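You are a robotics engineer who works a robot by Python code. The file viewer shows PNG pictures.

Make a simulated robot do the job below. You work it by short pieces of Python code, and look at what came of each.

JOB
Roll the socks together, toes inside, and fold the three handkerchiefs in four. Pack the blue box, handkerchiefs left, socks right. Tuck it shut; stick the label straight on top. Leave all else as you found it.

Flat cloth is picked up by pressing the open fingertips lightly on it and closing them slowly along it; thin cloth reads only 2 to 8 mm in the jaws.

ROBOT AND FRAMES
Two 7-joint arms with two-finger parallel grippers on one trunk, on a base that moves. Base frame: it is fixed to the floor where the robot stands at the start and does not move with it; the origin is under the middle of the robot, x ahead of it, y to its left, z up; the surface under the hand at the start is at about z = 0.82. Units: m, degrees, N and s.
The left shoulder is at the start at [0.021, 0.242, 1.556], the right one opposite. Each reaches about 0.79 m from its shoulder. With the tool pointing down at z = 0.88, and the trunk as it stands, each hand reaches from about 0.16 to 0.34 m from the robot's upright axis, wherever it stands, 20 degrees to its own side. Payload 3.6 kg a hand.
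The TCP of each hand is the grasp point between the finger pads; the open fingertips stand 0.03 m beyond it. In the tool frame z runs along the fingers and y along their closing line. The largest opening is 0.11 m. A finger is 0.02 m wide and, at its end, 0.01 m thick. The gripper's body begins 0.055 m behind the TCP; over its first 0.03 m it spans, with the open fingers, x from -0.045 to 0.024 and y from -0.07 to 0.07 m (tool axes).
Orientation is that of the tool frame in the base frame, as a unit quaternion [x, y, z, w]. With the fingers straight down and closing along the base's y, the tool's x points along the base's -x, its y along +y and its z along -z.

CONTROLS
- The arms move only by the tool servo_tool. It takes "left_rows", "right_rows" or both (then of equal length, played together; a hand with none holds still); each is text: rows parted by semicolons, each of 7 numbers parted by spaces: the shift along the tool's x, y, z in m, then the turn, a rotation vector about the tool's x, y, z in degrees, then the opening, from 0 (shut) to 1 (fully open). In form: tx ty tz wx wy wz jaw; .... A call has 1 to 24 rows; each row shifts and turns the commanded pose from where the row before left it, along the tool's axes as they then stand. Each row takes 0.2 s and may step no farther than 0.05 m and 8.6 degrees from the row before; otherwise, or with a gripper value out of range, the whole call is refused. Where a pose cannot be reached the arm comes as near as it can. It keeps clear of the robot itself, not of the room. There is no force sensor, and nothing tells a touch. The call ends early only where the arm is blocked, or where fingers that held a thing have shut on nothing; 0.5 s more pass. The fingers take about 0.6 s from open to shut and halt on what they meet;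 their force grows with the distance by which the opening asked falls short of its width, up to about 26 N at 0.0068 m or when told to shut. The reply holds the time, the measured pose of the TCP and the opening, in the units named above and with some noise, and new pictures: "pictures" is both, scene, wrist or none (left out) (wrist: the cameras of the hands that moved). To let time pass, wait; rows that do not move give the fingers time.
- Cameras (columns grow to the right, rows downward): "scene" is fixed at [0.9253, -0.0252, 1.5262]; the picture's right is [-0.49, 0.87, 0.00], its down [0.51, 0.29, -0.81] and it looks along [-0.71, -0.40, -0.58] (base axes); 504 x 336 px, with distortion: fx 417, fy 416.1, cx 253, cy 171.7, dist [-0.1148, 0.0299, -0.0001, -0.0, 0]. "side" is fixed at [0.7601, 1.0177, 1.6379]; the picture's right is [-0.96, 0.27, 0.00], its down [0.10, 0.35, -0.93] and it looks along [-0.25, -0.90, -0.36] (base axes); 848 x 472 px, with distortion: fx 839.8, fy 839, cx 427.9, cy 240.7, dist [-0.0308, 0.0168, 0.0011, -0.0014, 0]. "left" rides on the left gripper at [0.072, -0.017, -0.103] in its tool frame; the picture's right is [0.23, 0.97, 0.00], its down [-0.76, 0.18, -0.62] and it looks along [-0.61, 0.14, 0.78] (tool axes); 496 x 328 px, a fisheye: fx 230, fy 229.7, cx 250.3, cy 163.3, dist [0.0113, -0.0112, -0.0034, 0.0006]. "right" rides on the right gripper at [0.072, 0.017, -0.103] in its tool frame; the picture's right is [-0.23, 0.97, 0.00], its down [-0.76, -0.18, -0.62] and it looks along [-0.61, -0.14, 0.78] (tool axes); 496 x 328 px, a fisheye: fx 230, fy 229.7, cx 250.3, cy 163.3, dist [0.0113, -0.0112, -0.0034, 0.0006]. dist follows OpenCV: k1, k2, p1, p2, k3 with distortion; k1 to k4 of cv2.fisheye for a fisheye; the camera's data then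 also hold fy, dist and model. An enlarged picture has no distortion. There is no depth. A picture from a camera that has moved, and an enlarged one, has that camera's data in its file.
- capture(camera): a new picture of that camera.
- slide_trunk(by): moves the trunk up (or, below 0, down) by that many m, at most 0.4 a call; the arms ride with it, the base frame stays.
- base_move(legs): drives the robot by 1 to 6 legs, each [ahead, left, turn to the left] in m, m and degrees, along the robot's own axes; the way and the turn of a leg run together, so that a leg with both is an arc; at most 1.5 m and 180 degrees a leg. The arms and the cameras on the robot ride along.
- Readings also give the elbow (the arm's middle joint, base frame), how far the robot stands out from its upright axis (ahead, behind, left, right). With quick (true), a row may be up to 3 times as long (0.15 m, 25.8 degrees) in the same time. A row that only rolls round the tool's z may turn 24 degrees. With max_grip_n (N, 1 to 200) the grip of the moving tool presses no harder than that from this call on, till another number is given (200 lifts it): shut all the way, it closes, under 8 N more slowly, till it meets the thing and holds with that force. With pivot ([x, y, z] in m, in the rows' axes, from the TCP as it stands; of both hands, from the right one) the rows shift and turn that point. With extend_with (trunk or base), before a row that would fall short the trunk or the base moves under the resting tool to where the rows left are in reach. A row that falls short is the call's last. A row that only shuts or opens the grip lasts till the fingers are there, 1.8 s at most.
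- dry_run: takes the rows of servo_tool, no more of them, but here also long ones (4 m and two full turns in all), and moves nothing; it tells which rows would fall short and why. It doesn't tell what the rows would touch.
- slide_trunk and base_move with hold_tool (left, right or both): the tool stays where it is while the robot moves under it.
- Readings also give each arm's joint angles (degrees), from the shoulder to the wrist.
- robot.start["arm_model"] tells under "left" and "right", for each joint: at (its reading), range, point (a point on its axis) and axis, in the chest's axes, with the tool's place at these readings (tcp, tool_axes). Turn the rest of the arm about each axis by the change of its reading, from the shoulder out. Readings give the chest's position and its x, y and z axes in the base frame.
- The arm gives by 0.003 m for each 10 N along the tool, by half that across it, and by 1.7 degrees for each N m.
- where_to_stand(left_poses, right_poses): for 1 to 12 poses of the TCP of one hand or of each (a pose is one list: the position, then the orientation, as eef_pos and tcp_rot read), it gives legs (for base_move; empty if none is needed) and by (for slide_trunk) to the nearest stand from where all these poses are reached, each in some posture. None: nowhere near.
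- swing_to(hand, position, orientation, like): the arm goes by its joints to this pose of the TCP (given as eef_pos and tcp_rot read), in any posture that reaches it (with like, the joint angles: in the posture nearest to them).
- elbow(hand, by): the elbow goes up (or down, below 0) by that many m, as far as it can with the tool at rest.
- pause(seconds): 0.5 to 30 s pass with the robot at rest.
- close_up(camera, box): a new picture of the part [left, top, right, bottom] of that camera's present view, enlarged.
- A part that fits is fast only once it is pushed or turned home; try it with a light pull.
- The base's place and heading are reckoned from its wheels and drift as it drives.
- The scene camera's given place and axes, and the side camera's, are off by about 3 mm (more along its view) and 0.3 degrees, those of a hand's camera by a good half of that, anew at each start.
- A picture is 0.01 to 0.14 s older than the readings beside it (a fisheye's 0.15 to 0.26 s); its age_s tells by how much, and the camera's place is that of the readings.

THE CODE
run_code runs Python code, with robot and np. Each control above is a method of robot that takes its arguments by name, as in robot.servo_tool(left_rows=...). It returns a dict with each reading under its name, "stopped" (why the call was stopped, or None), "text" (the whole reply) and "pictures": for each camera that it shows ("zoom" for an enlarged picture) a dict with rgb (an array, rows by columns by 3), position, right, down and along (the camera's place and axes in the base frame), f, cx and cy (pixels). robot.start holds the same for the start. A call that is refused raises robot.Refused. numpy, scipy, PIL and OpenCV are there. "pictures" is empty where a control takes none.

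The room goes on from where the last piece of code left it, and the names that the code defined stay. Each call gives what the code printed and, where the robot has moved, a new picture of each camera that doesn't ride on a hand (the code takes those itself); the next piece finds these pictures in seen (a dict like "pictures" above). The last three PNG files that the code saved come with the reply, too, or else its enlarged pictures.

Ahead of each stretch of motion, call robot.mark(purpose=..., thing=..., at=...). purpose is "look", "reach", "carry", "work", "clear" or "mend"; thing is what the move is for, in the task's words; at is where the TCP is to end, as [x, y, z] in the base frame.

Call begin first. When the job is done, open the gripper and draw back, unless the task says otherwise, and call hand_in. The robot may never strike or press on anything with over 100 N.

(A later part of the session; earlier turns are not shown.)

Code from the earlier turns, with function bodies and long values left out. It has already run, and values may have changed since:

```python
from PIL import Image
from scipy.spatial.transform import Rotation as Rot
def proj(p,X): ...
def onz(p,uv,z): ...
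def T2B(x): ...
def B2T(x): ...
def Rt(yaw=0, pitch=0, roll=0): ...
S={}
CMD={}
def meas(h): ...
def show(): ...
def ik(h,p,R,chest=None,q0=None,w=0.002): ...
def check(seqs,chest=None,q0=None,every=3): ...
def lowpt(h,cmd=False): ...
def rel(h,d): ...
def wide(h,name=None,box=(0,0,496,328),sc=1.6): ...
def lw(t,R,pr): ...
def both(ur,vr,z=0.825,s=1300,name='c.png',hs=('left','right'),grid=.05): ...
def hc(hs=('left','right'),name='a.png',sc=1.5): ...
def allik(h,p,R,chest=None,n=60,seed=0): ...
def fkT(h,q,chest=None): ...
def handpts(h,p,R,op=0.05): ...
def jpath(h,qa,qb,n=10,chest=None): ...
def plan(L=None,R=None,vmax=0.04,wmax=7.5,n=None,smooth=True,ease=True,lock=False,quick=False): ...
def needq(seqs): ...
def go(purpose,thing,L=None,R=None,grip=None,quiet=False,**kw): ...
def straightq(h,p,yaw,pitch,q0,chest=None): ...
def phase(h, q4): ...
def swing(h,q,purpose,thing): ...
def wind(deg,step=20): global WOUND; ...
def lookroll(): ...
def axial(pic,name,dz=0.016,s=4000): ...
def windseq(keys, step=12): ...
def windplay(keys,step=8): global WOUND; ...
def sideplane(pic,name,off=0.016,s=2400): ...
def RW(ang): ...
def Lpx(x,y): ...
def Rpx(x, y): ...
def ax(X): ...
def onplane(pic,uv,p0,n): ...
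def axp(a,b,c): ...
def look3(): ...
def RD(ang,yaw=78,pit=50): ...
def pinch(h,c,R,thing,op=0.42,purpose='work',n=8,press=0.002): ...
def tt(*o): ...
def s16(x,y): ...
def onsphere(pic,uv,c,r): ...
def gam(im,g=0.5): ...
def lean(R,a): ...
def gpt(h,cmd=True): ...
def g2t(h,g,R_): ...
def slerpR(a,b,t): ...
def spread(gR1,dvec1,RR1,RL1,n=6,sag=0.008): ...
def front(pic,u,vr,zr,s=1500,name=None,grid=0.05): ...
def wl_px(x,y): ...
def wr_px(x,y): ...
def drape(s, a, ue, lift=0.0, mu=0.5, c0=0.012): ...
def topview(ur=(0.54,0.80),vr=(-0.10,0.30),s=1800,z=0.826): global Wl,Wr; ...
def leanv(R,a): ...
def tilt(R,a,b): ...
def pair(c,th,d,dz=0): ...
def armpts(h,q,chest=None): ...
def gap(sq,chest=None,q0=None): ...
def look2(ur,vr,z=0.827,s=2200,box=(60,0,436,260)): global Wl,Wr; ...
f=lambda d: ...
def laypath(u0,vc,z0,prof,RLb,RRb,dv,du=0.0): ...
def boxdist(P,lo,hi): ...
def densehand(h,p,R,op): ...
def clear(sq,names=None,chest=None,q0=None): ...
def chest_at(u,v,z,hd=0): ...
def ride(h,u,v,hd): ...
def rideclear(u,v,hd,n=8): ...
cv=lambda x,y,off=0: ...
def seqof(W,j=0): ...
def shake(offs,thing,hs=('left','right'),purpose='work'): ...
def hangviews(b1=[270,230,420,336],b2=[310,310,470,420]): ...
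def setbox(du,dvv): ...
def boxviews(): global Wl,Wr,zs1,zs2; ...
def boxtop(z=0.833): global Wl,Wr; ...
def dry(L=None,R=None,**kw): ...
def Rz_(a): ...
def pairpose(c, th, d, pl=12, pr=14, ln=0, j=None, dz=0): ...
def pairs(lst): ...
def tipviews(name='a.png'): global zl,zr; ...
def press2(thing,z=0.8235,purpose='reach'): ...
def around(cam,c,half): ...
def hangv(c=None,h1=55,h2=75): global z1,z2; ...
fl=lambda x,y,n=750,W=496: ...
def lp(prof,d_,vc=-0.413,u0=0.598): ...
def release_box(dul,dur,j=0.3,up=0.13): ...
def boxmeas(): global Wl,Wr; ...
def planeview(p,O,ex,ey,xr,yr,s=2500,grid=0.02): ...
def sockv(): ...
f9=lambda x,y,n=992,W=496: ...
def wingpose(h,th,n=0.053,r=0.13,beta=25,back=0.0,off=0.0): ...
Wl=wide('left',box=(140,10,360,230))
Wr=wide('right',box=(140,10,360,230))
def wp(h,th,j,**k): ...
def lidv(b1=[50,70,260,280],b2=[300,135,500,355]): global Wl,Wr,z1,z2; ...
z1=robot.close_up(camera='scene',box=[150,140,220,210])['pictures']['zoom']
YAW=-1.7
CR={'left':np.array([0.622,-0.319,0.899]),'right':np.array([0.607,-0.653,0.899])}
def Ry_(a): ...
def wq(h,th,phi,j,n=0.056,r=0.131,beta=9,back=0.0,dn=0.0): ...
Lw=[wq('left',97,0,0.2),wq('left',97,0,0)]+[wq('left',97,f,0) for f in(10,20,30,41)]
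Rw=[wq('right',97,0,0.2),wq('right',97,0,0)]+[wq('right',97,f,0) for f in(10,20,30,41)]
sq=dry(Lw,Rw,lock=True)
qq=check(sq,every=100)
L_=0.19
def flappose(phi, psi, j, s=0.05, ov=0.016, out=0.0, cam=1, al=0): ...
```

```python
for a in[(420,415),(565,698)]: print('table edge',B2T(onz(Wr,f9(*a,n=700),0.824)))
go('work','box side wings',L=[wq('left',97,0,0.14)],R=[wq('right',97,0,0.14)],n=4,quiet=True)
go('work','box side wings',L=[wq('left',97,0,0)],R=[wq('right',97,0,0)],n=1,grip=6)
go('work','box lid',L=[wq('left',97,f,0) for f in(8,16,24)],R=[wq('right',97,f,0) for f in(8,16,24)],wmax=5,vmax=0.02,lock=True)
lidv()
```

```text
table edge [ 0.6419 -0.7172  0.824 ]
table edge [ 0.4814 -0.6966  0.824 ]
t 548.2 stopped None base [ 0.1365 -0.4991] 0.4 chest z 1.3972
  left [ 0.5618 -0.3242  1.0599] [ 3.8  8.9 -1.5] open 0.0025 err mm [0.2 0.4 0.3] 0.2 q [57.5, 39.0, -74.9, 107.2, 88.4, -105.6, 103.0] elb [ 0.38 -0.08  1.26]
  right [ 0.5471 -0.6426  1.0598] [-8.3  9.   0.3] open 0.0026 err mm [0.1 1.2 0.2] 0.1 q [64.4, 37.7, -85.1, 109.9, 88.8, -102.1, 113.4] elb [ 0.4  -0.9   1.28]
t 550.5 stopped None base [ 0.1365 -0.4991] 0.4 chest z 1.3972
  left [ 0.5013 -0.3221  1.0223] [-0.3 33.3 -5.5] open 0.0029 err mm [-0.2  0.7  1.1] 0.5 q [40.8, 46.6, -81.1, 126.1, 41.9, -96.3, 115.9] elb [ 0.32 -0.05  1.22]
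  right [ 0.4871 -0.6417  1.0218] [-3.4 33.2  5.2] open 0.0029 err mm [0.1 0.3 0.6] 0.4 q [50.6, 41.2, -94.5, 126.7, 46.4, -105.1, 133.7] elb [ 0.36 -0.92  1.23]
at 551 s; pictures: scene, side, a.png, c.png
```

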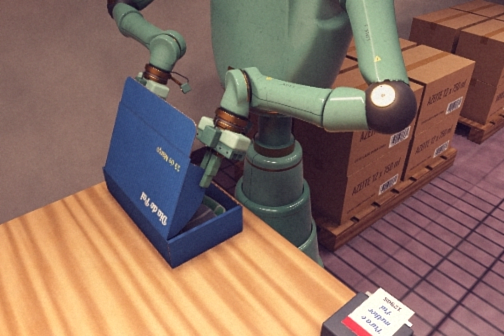

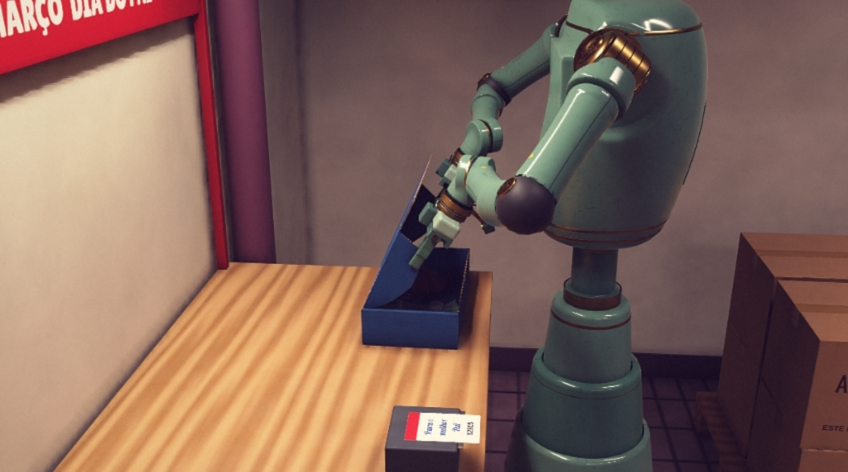

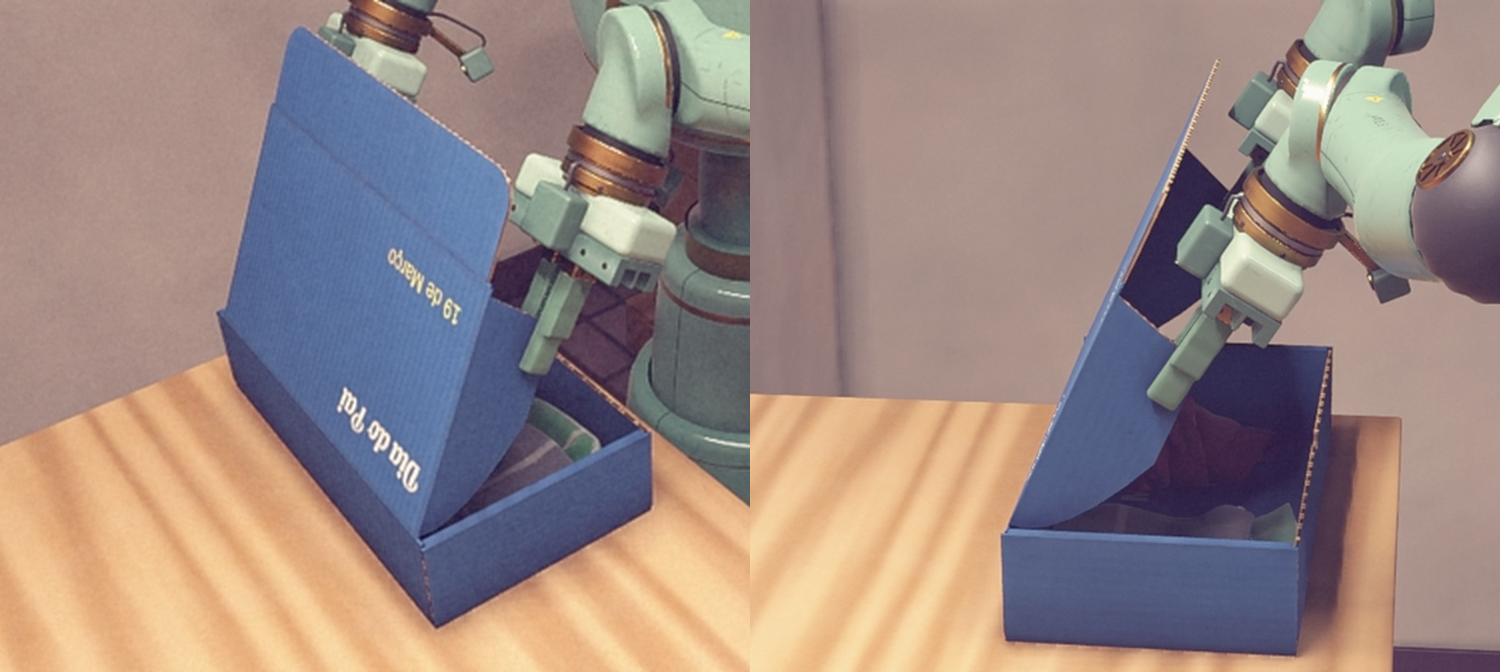

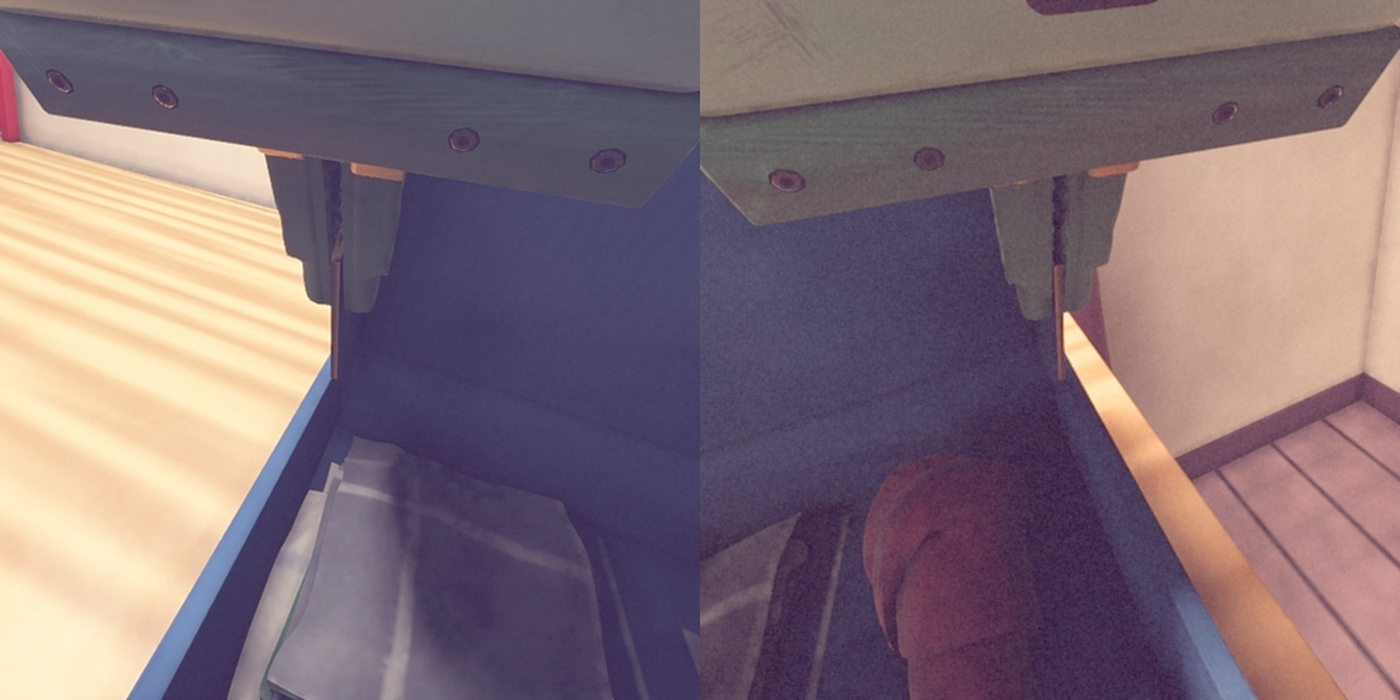

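```python
go('work','box lid',L=[wq('left',96,f,0) for f in(32,40,48)],R=[wq('right',96,f,0) for f in(32,40,48)],wmax=5,vmax=0.02,lock=True)
lidv()
```

```text
t 552.2 stopped None base [ 0.1365 -0.4991] 0.4 chest z 1.3969
  left [ 0.4621 -0.3199  0.9624] [-0.7 57.3 -5.4] open 0.0029 err mm [-0.1  0.7  0.8] 0.3 q [26.3, 44.9, -92.8, 116.8, -9.3, -89.7, 133.4] elb [ 0.26 -0.05  1.18]
  right [ 0.4481 -0.6409  0.9619] [-3.  57.1  5.2] open 0.0029 err mm [0.6 1.  0.3] 0.2 q [36.6, 36.6, -107.7, 116.0, 4.7, -109.5, 150.5] elb [ 0.31 -0.9   1.17]
at 552 s; pictures: scene, side, a.png, c.png
```

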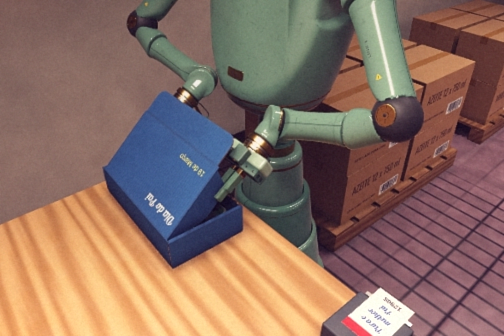

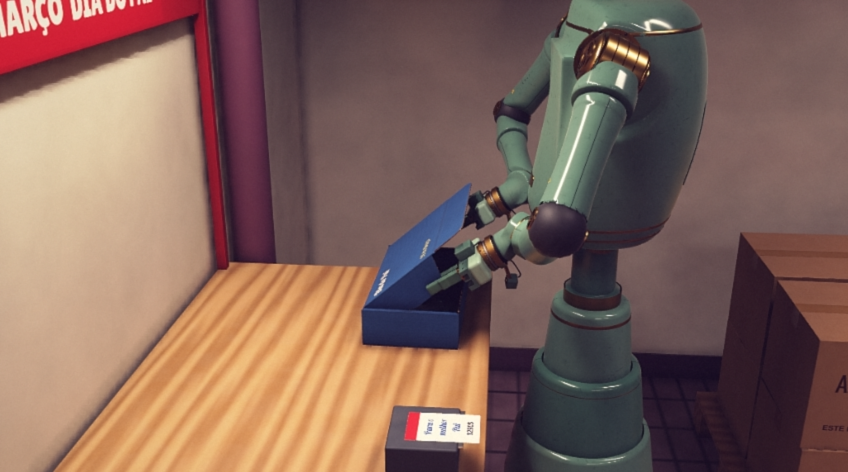

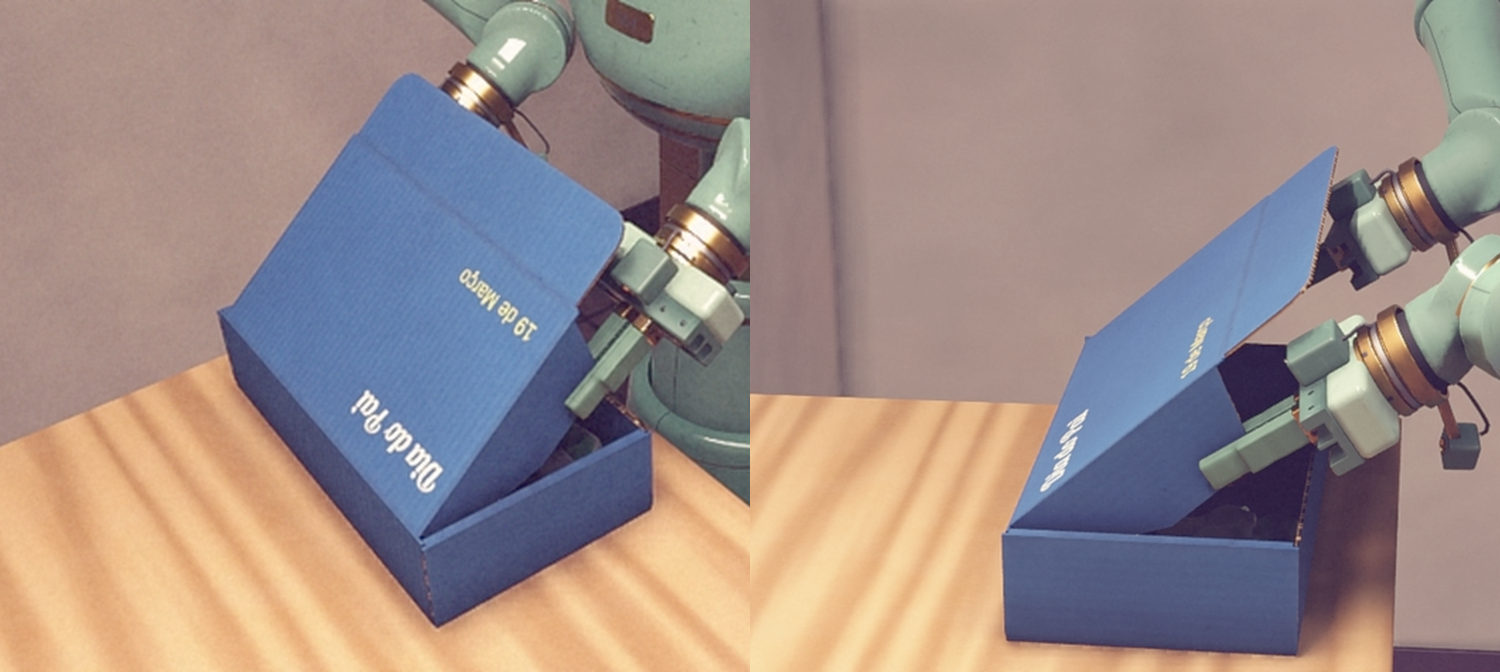

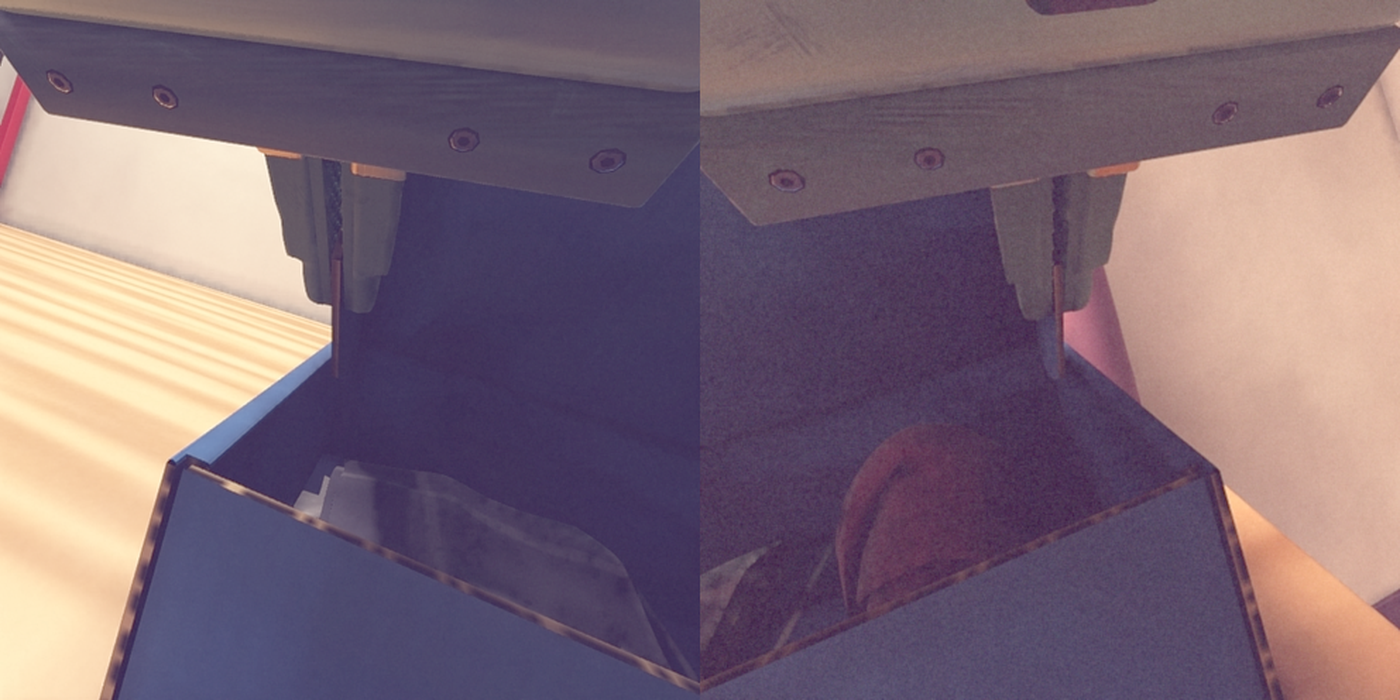

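```python
go('clear','box side wings',R=[(None,None,0.32)],n=2,ease=False,grip=200)
lidv()
```

```text
t 553.3 stopped None base [ 0.1364 -0.4991] 0.4 chest z 1.3969
  left [ 0.4621 -0.3199  0.9623] [-0.7 57.3 -5.4] open 0.0028 err mm [-0.1  0.7  0.7] 0.3 q [26.3, 44.9, -92.8, 116.7, -9.3, -89.7, 133.5] elb [ 0.26 -0.05  1.18]
  right [ 0.447  -0.6411  0.9621] [-3.  56.9  5.2] open 0.035 err mm [-0.5  0.8  0.5] 0.2 q [36.5, 36.7, -107.6, 116.2, 4.7, -109.6, 150.4] elb [ 0.31 -0.9   1.17]
at 553 s; pictures: scene, side, a.png, c.png
```

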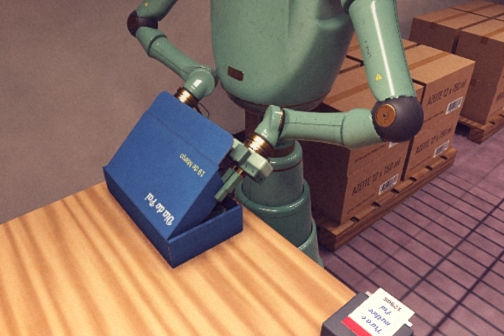

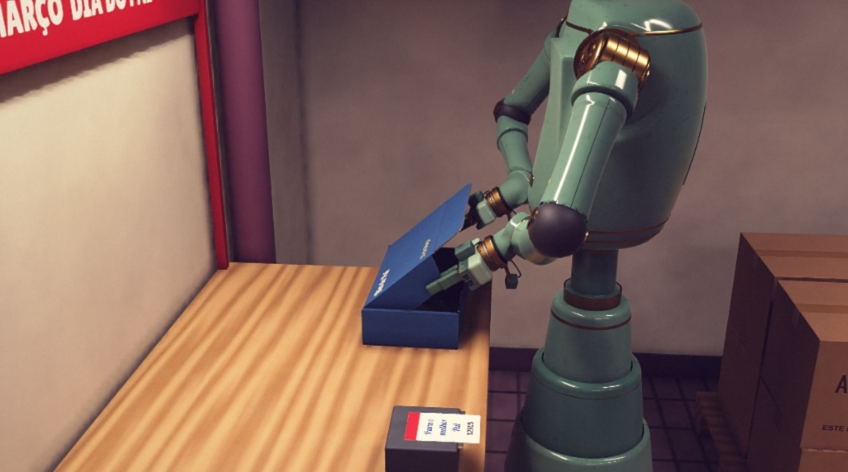

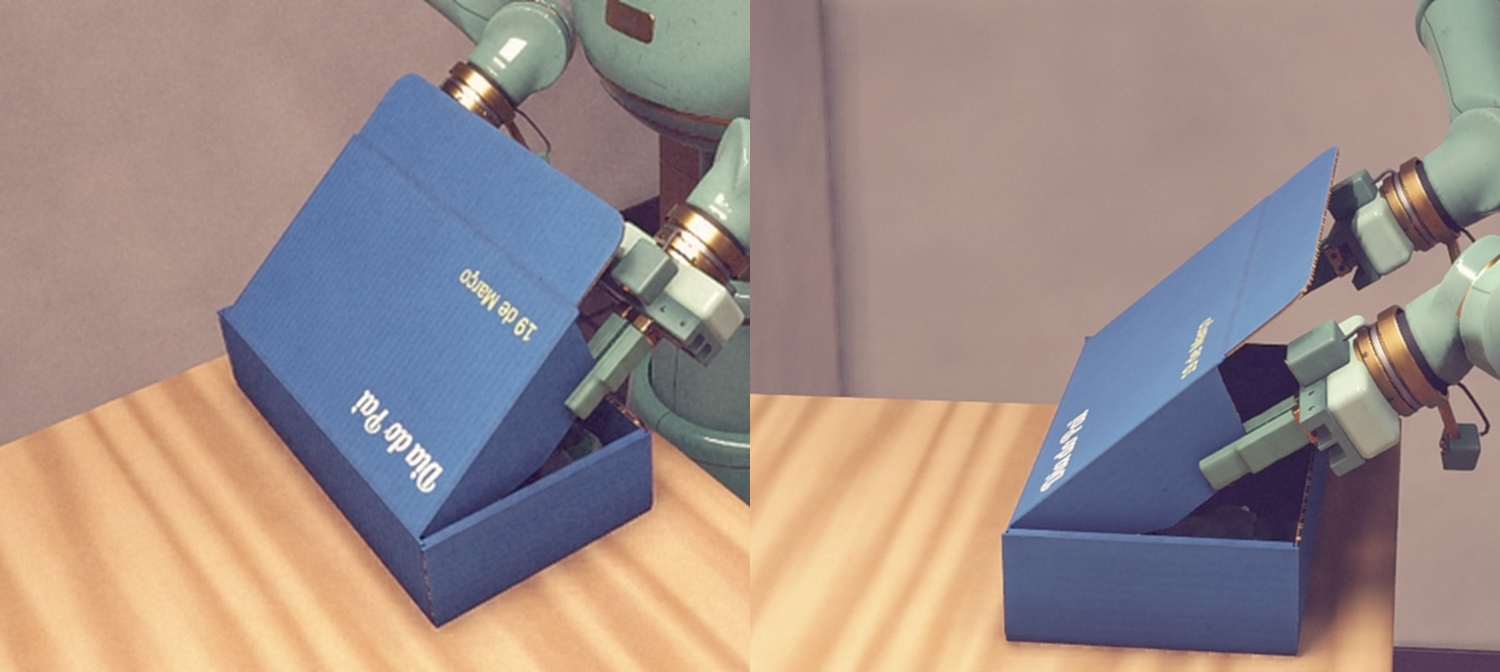

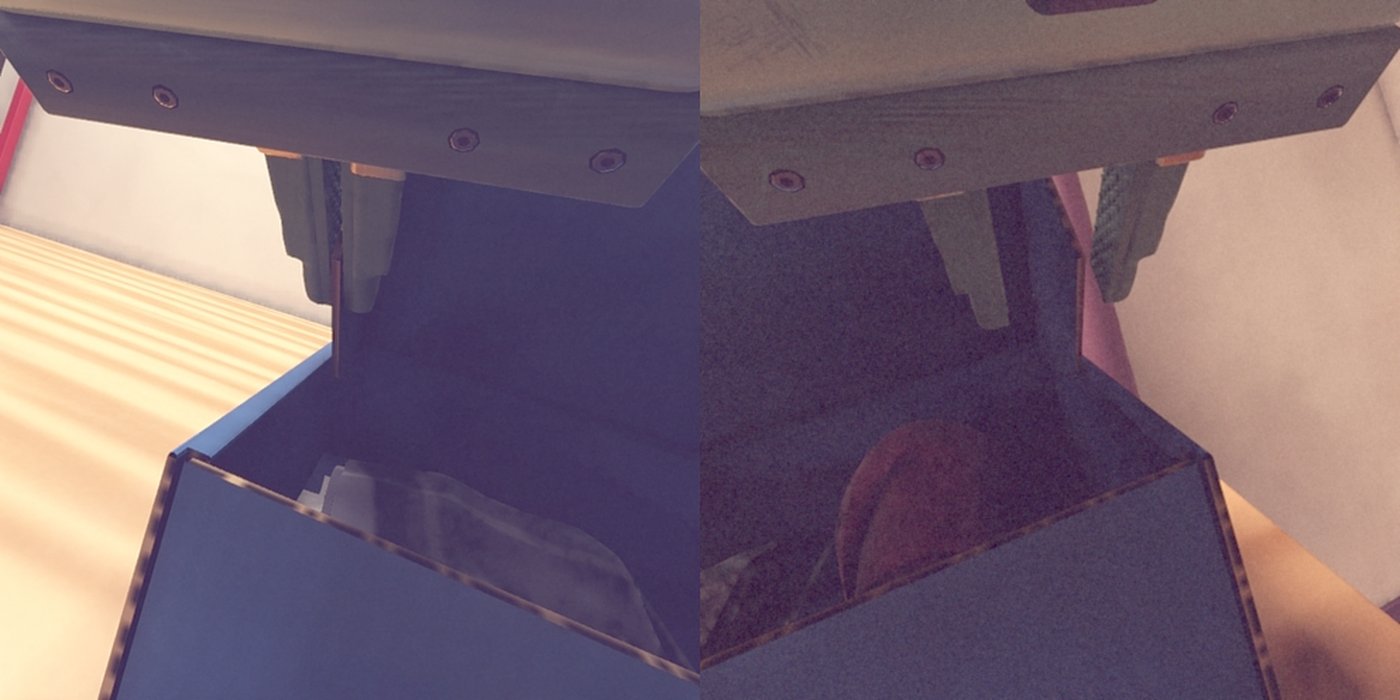

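```python
def lidpts(phi,psi,step=0.012):
    P=[]
    for t in np.linspace(0,1,28):
        h0=CR['right']*(1-t)+CR['left']*t;M=Rz_(YAW)@Ry_(-phi);Mf=M@Ry_(-psi)
        P+=[h0+M@[0,0,r] for r in np.arange(0,0.191,step)]+[h0+M@[0,0,L_]+Mf@[0,0,s] for s in np.linspace(0,0.07,7)]
        P+=[h0+Rz_(YAW)@[-0.192,0,z] for z in np.arange(-0.075,0.005,step)]
        if t in(0,1):
            sg=-1 if t==0 else 1
            P+=[h0+M@[-n,0,r] for n in np.linspace(0,0.072,7) for r in np.arange(0.03,0.184-0.39*n+0.001,0.008)]
            P+=[h0+Rz_(YAW)@[-x,sg*0.012,z] for x in np.arange(0,0.193,step) for z in np.arange(-0.075,0.005,step)]
    return np.array(P)
from scipy.spatial import cKDTree
def lidclear(h,seq,phi,psi):
    T=cKDTree(lidpts(phi,psi));return np.round([T.query(densehand(h,p,R_,j*0.11))[0].min() for p,R_,j in seq],3)
p0,R0=CMD['right'];d0=R0[:,2]
Rw=[(p0-d0*0.045+[0,-0.004,0],None,0.25),(p0-d0*0.058+[0,-0.06,0],None,0.25),(p0-d0*0.05+[0,-0.15,0.01],Rz_(12)@R0,0.3)]
sq=dry(None,Rw);print(lidclear('right',sq['right'],49,0));q1=check(sq,every=100)['right']
pp,Rp,_=flappose(49,0,0.3,out=0.06,al=-15)
sol=sorted(allik('right',pp,Rp,n=40),key=lambda s_:np.abs(s_[0]-q1).sum());print(pp,[np.round(s_[0]).astype(int).tolist() for s_ in sol[:5]])
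q2=sol[0][0]
seq=[(*fkT('right',q1+(q2-q1)*t)[:2],0.3) for t in np.linspace(0,1,11)]
print(lidclear('right',seq,49,0));print(np.round([s_[0] for s_ in seq],3))
s3={'right':[flappose(a,b,0,al=-15) for a,b in[(49,0),(51,30),(54,60),(58,90),(62,103),(68,103),(71,103)]]};check(s3,q0={'right':q2},every=1)
print([round(densehand('right',*s_[:2],0.003)[:,2].min(),3) for s_ in s3['right']])
```

```text
every row is in reach
[0.018 0.022 0.027 0.034 0.05  0.077 0.094]
right 0 [ 0.447 -0.642  0.962] [  37.   37. -108.  116.    4. -109.  150.] 0.0 [ 0.31 -0.9   1.17]
right 6 [ 0.406 -0.79   0.999] [  51.   71. -128.  128.  -29.  -77.  148.] 0.0001 [ 0.25 -1.02  1.3 ]
right worst 0.0001
[ 0.4298 -0.7167  1.0514] [[50, 55, -107, 77, -23, 100, 132], [58, 53, -121, 77, -16, 101, 125], [41, 56, -92, 77, -30, 99, 138], [38, 56, -87, 77, -33, 99, 140], [69, 47, -142, 77, -6, 106, 114]]
[0.094 0.095 0.074 0.059 0.049 0.043 0.043 0.056 0.053 0.036 0.048]
[[ 0.406 -0.79   0.999]
 [ 0.4   -0.778  0.958]
 [ 0.392 -0.766  0.927]
 [ 0.383 -0.753  0.906]
 [ 0.375 -0.739  0.898]
 [ 0.369 -0.726  0.901]
 [ 0.369 -0.715  0.915]
 [ 0.374 -0.707  0.939]
 [ 0.386 -0.703  0.972]
 [ 0.405 -0.706  1.01 ]
 [ 0.43  -0.717  1.051]]
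right 0 [ 0.432 -0.657  1.051] [  50.   51. -106.   82.  -17.   88.  136.] 0.0002 [ 0.33 -0.96  1.25]
right 1 [ 0.417 -0.656  1.025] [  47.   51. -102.   82.  -25.   82.  112.] 0.0 [ 0.32 -0.96  1.24]
right 2 [ 0.415 -0.656  0.994] [ 42.  52. -96.  82. -31.  73.  87.] 0.0 [ 0.31 -0.96  1.23]
right 3 [ 0.423 -0.657  0.964] [ 36.  52. -89.  82. -33.  63.  60.] 0.0 [ 0.29 -0.96  1.22]
right 4 [ 0.428 -0.657  0.947] [ 31.  51. -84.  81. -33.  59.  44.] 0.0 [ 0.28 -0.96  1.21]
right 5 [ 0.424 -0.657  0.928] [ 28.  49. -82.  78. -33.  59.  36.] 0.0001 [ 0.27 -0.95  1.2 ]
right 6 [ 0.423 -0.657  0.919] [ 27.  48. -81.  76. -33.  59.  32.] 0.0 [ 0.27 -0.95  1.19]
right worst 0.0002
[np.float64(0.965), np.float64(0.948), np.float64(0.926), np.float64(0.9), np.float64(0.876), np.float64(0.856), np.float64(0.846)]
at 553 s; pictures: scene, side
```

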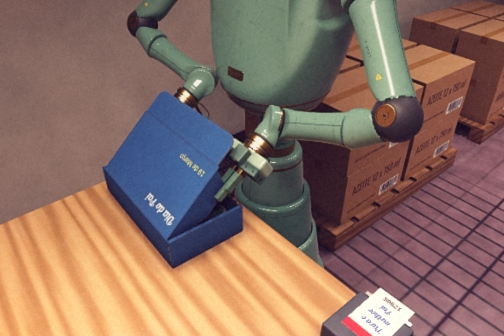

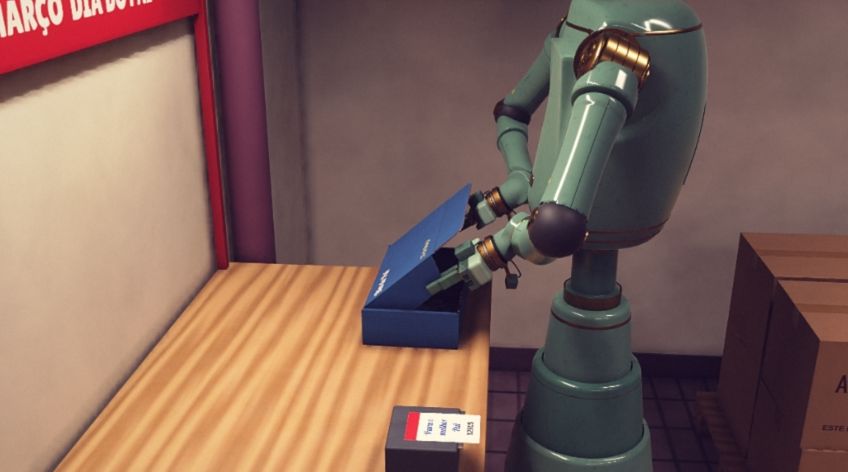

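```python
Rw1=[(p0-d0*0.045+[0,-0.004,0],R0,0.25),(p0-d0*0.058+[0,-0.055,0],R0,0.25)]
qa=check(plan(R=Rw1),every=0)['right']
q2=np.array([58,53,-121,77,-16,101,125.]);q2=ik('right',pp,Rp,None,q2)[0]
bump=np.array([14,22,-8,16,0,0,0.])
ts=np.linspace(0,1,15)[1:]
seq=[(*fkT('right',qa+(q2-qa)*t+bump*np.sin(np.pi*t))[:2],0.3) for t in ts]
print(np.round([s_[0] for s_ in seq],3));print(lidclear('right',seq,49,0))
print([np.round(qa+(q2-qa)*t+bump*np.sin(np.pi*t)).astype(int).tolist() for t in ts[::3]])
Rw=Rw1+seq
sq=dry(None,Rw,wmax=8);print(len(sq['right']))
```

```text
right worst 0.0001
[[ 0.403 -0.711  0.976]
 [ 0.403 -0.726  0.964]
 [ 0.401 -0.737  0.957]
 [ 0.396 -0.742  0.954]
 [ 0.39  -0.744  0.953]
 [ 0.385 -0.741  0.956]
 [ 0.38  -0.737  0.962]
 [ 0.377 -0.732  0.969]
 [ 0.376 -0.728  0.979]
 [ 0.378 -0.724  0.99 ]
 [ 0.384 -0.721  1.003]
 [ 0.395 -0.719  1.018]
 [ 0.41  -0.717  1.034]
 [ 0.43  -0.717  1.051]]
[0.041 0.046 0.055 0.063 0.067 0.072 0.072 0.072 0.071 0.071 0.061 0.047 0.038 0.048]
[[39, 54, -114, 129, -3, -97, 150], [52, 67, -120, 126, -6, -51, 145], [60, 73, -124, 119, -9, -6, 139], [62, 69, -124, 104, -12, 40, 133], [60, 57, -122, 84, -15, 86, 127]]
every row is in reach
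22
at 553 s; pictures: scene, side
```

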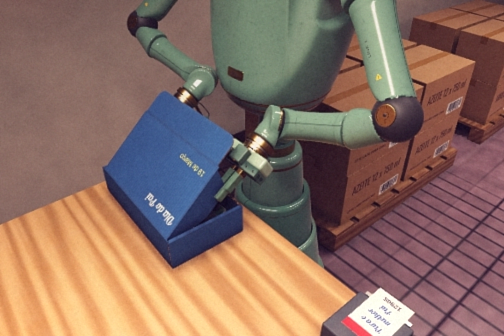

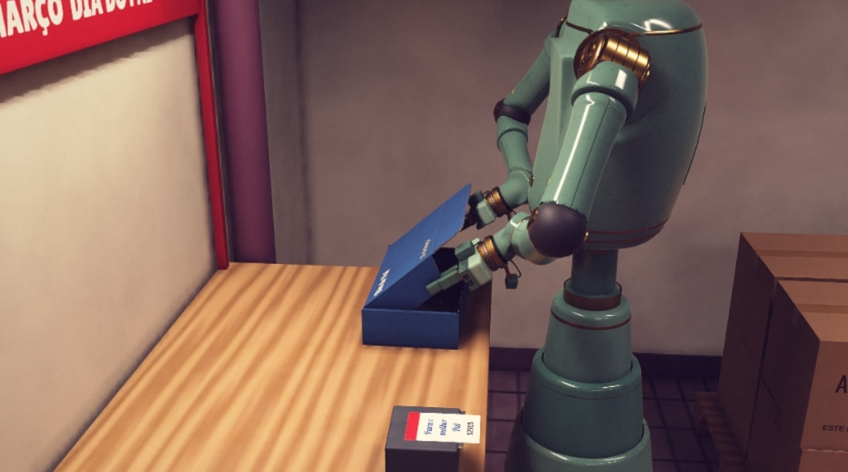

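```python
go('reach','tuck flap',R=Rw,wmax=8)
lidv()
```

```text
t 558.0 stopped None base [ 0.1364 -0.4991] 0.4 chest z 1.3971
  left [ 0.4617 -0.3201  0.9624] [-0.8 57.  -5.5] open 0.0028 err mm [-0.4  0.5  0.8] 0.2 q [26.4, 45.0, -92.8, 116.8, -9.2, -89.5, 133.3] elb [ 0.26 -0.05  1.18]
  right [ 0.4304 -0.7165  1.0517] [ 99.8  99.9 130. ] open 0.033 err mm [0.7 0.3 0.3] 0.2 q [59.1, 52.5, -122.2, 77.0, -15.8, 101.3, 124.9] elb [ 0.34 -0.97  1.27]
at 558 s; pictures: scene, side, a.png, c.png
```

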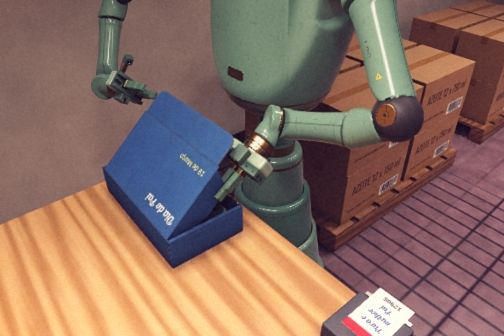

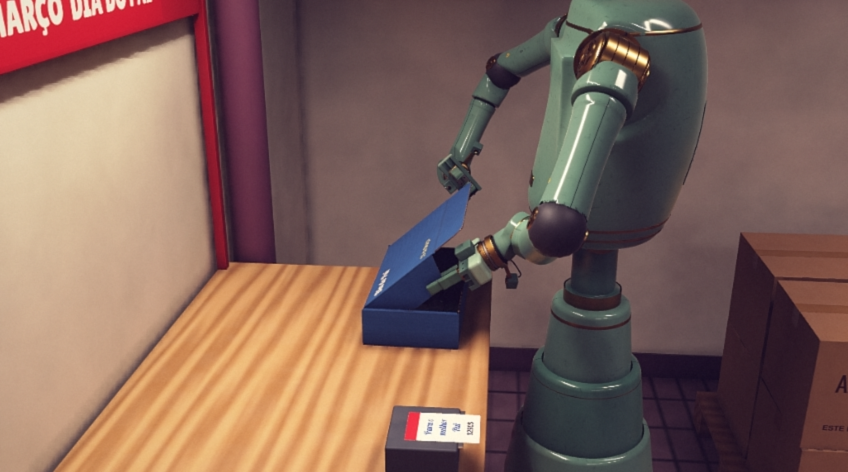

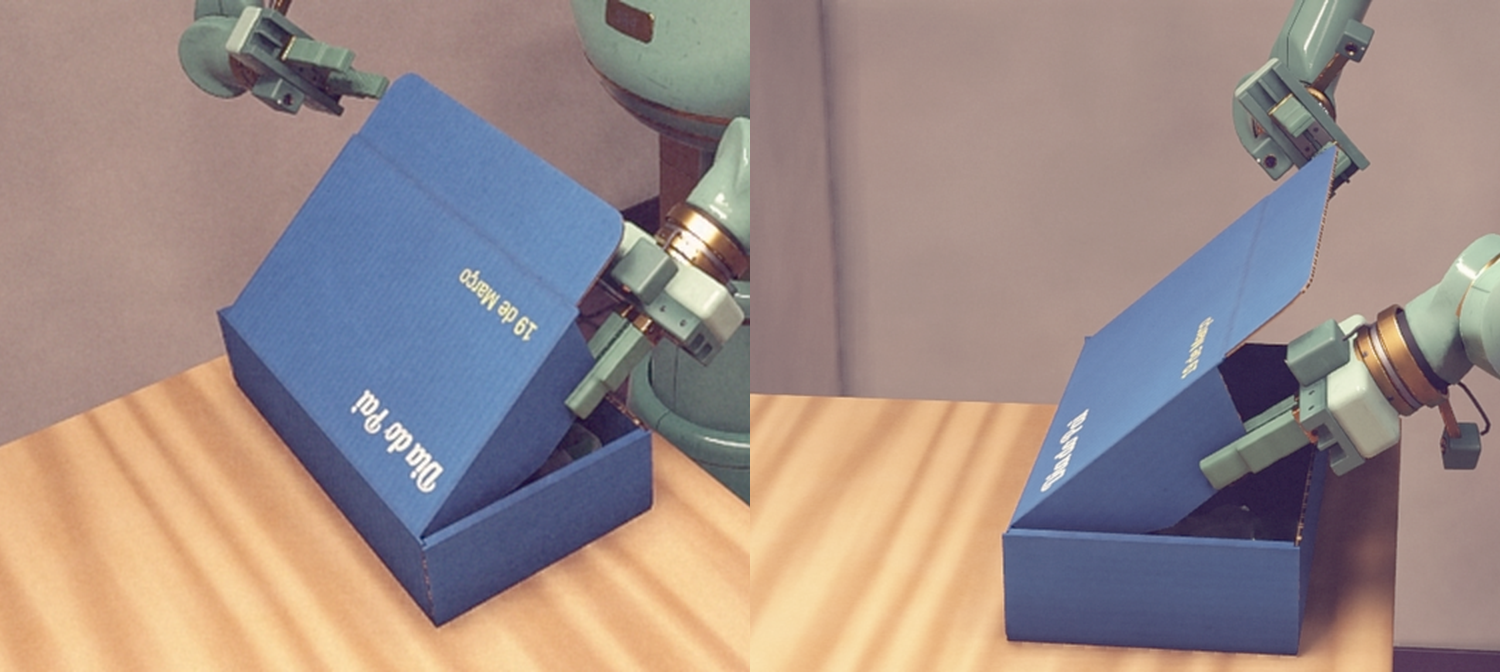

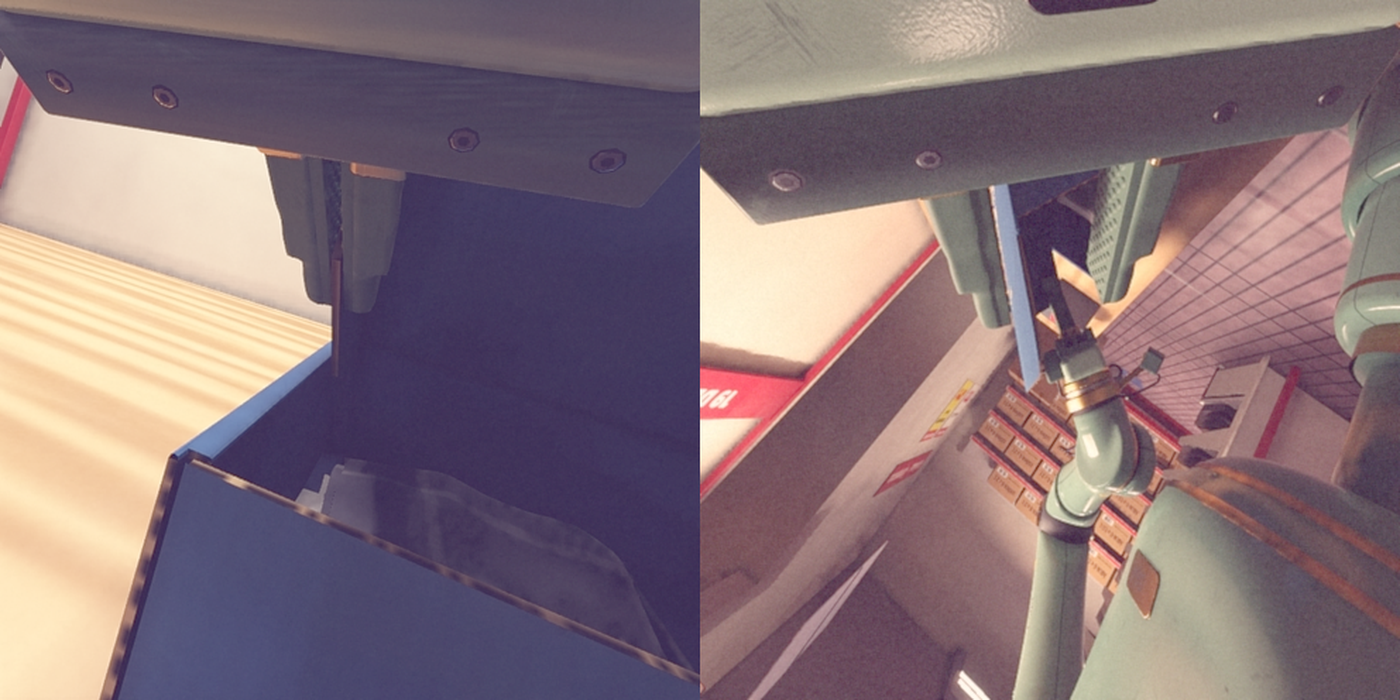

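```python
zr=wide('right',box=(215,85,315,185));Image.fromarray(gam(zr['rgb'][::-1,::-1],.7)).resize((992,992),Image.LANCZOS).save('a.png')
z1=robot.close_up(camera='scene',box=[110,75,190,128])['pictures']['zoom'];Image.fromarray(gam(z1['rgb'],.7)).resize((1008,672),Image.LANCZOS).save('b.png')
z2=robot.close_up(camera='side',box=[420,160,500,215])['pictures']['zoom'];Image.fromarray(gam(z2['rgb'],.7)).resize((1272,712),Image.LANCZOS).save('c.png')
```

```text
at 558 s; pictures: a.png, b.png, c.png
```

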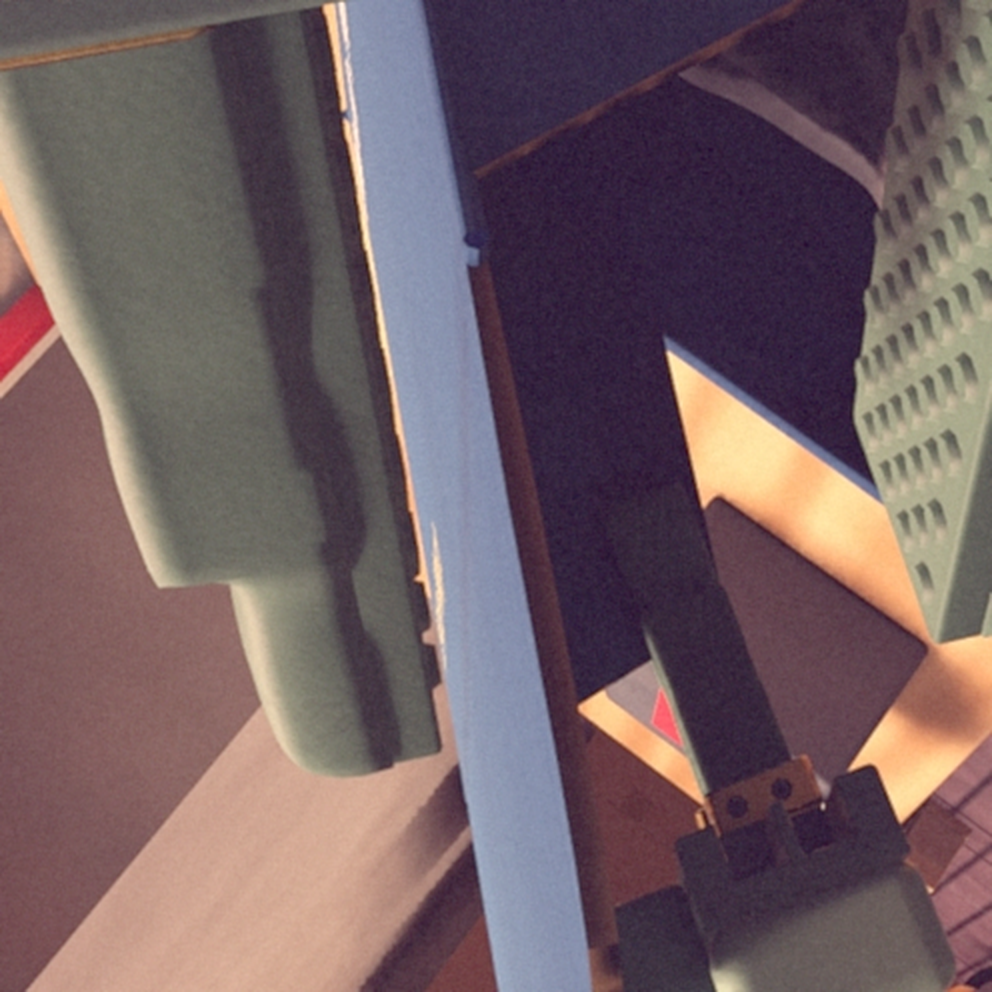

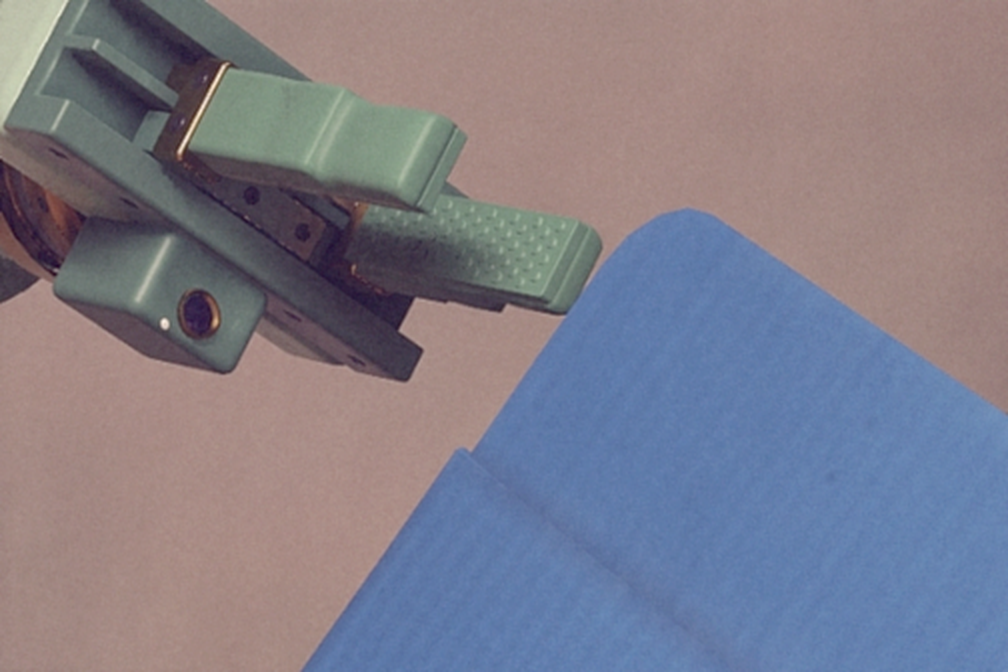

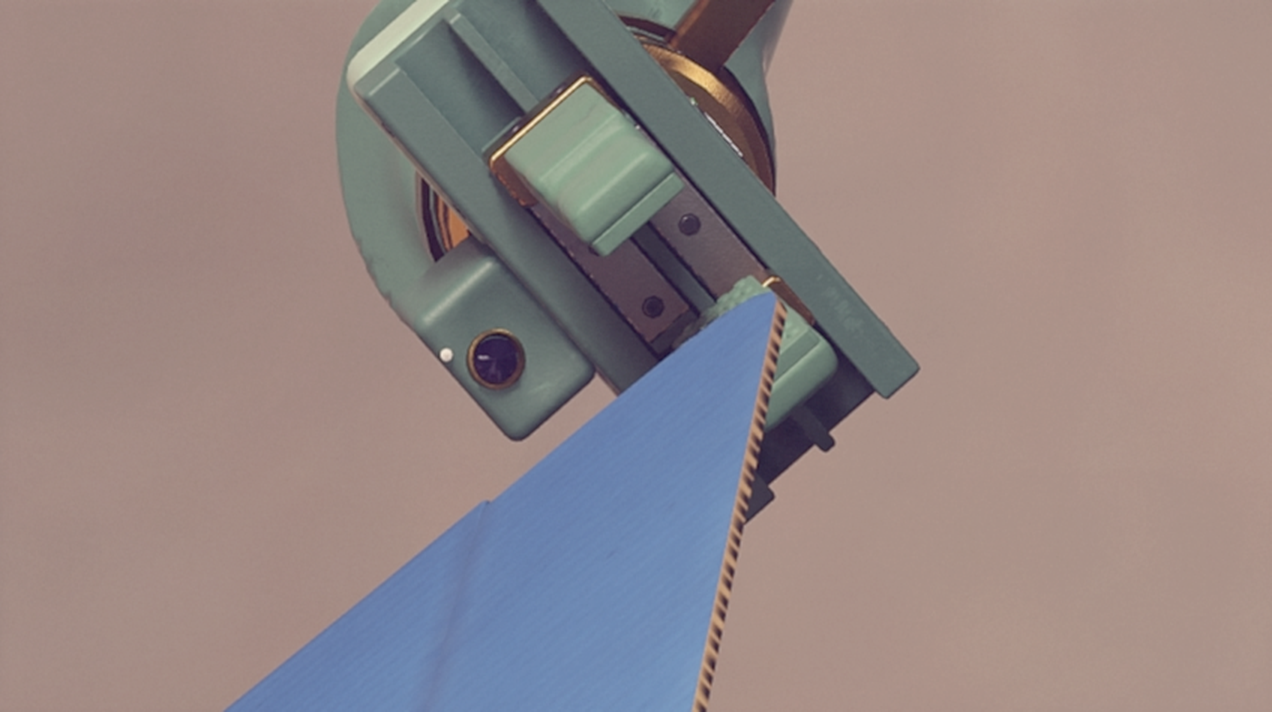

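```python
p,R_=meas('right');op=S['right_opening']
k2=848/1272
tipsB=[T2B(p+R_@np.array([x,op/2,0.03])) for x in(0.01,-0.01)]
o1=np.array([(466,135),(430,210)])/2;o2=np.array([(682,185),(602,255)])*k2
print(proj(z1,np.array(tipsB))*2,proj(z2,np.array(tipsB))/k2)
d1=(proj(z1,np.array(tipsB))-o1).mean(0);d2=(proj(z2,np.array(tipsB))-o2).mean(0);print(d1,d2)
X,e=tt((zr,f9(473,250)),(z1,np.array([460,450])/2+d1),(z2,np.array([487,502])*k2+d2));print('crease end',X,e,'tool',R_.T@(X-p))
M=Rz_(YAW)@Ry_(-49);print('model',CR['right']+M@[0,0,L_])
for a in[(480,300),(605,950)]:
    pass
for a in[(483,275),(603,945)]:
    Y=onplane(zr,f9(*a),X+M@[0,0.003,0],M@np.array([0,1.,0]));print('edge',Y,'tool',R_.T@(Y-p),'lid',M.T@(Y-X))
# flap corner in scene on the flap plane
for a in[(475,455),(622,240),(690,209),(722,220),(1008,415)]:
    Y=onplane(z1,np.array(a)/2+d1,X+M@[0.0015,0,0],M@np.array([1.,0,0]));print(a,(M.T@(Y-X)).round(4))
```

```text
[[419.8637 102.5275]
 [378.8232 181.3627]] [[657.035  144.7831]
 [574.4301 217.2563]]
[-24.3283 -15.2775] [-17.5116 -25.9869]
crease end [ 0.463  -0.6416  1.0297] [0.001, 0.002, 0.0013] tool [-0.0559  0.0033  0.0635]
model [ 0.4637 -0.6487  1.0237]
edge [ 0.4609 -0.6385  1.0312] tool [-0.0541  0.003   0.067 ] lid [-0.0003  0.003   0.0026]
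edge [ 0.414  -0.6371  1.0744] tool [0.0075 0.0048 0.0837] lid [0.0015 0.003  0.0665]
(475, 455) [ 0.0015  0.0067 -0.0006]
(622, 240) [0.0015 0.0038 0.0552]
(690, 209) [0.0015 0.0173 0.0689]
(722, 220) [0.0015 0.029  0.0707]
(1008, 415) [0.0015 0.1449 0.0703]
at 558 s; pictures: none, as the robot has not moved
```

```python
CR['right']=np.array([0.6045,-0.646,0.9025]);PH0=47.9
M=Rz_(YAW)@Ry_(-PH0);print(CR['right']+M@[0,0,L_])
fp=lambda ph,ps,j,out=0.0: flappose(ph,ps,j,s=0.054,ov=0.014,out=out,al=-15)
go('reach','tuck flap',R=[fp(PH0,0,0.25,out=0.025),fp(PH0,0,0.14)],vmax=0.02,quiet=True)
def flapv():
    global zr,z1,z2
    c=CMD['right'][0]+CMD['right'][1][:,2]*0.02
    z1=around('scene',c,24);z2=around('side',c,30);zr=wide('right',box=(190,40,330,180))
    A=np.array(Image.fromarray(gam(z1['rgb'],.7)).resize((750,500),Image.LANCZOS));B=np.array(Image.fromarray(gam(z2['rgb'],.65)).resize((893,500),Image.LANCZOS))[:,150:750]
    Image.fromarray(np.hstack([A,B,np.array(Image.fromarray(gam(zr['rgb'][::-1,::-1],.65)).resize((500,500),Image.LANCZOS))])).save('b.png')
show();flapv()
```

```text
[ 0.4636 -0.6418  1.0299]
t 559.4 stopped None base [ 0.1365 -0.4991] 0.4 chest z 1.3971
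  left [ 0.4617 -0.3201  0.9624] [-0.8 57.  -5.5] open 0.0028 err mm [-0.4  0.5  0.8] 0.2 q [26.3, 45.0, -92.8, 116.8, -9.2, -89.5, 133.3] elb [ 0.26 -0.05  1.18]
  right [ 0.429  -0.6512  1.061 ] [ 99.8 100.1 131.1] open 0.015 err mm [0.  0.6 0.1] 0.3 q [59.9, 49.0, -120.9, 85.1, -7.6, 87.2, 130.7] elb [ 0.35 -0.96  1.27]
at 559 s; pictures: scene, side, b.png
```

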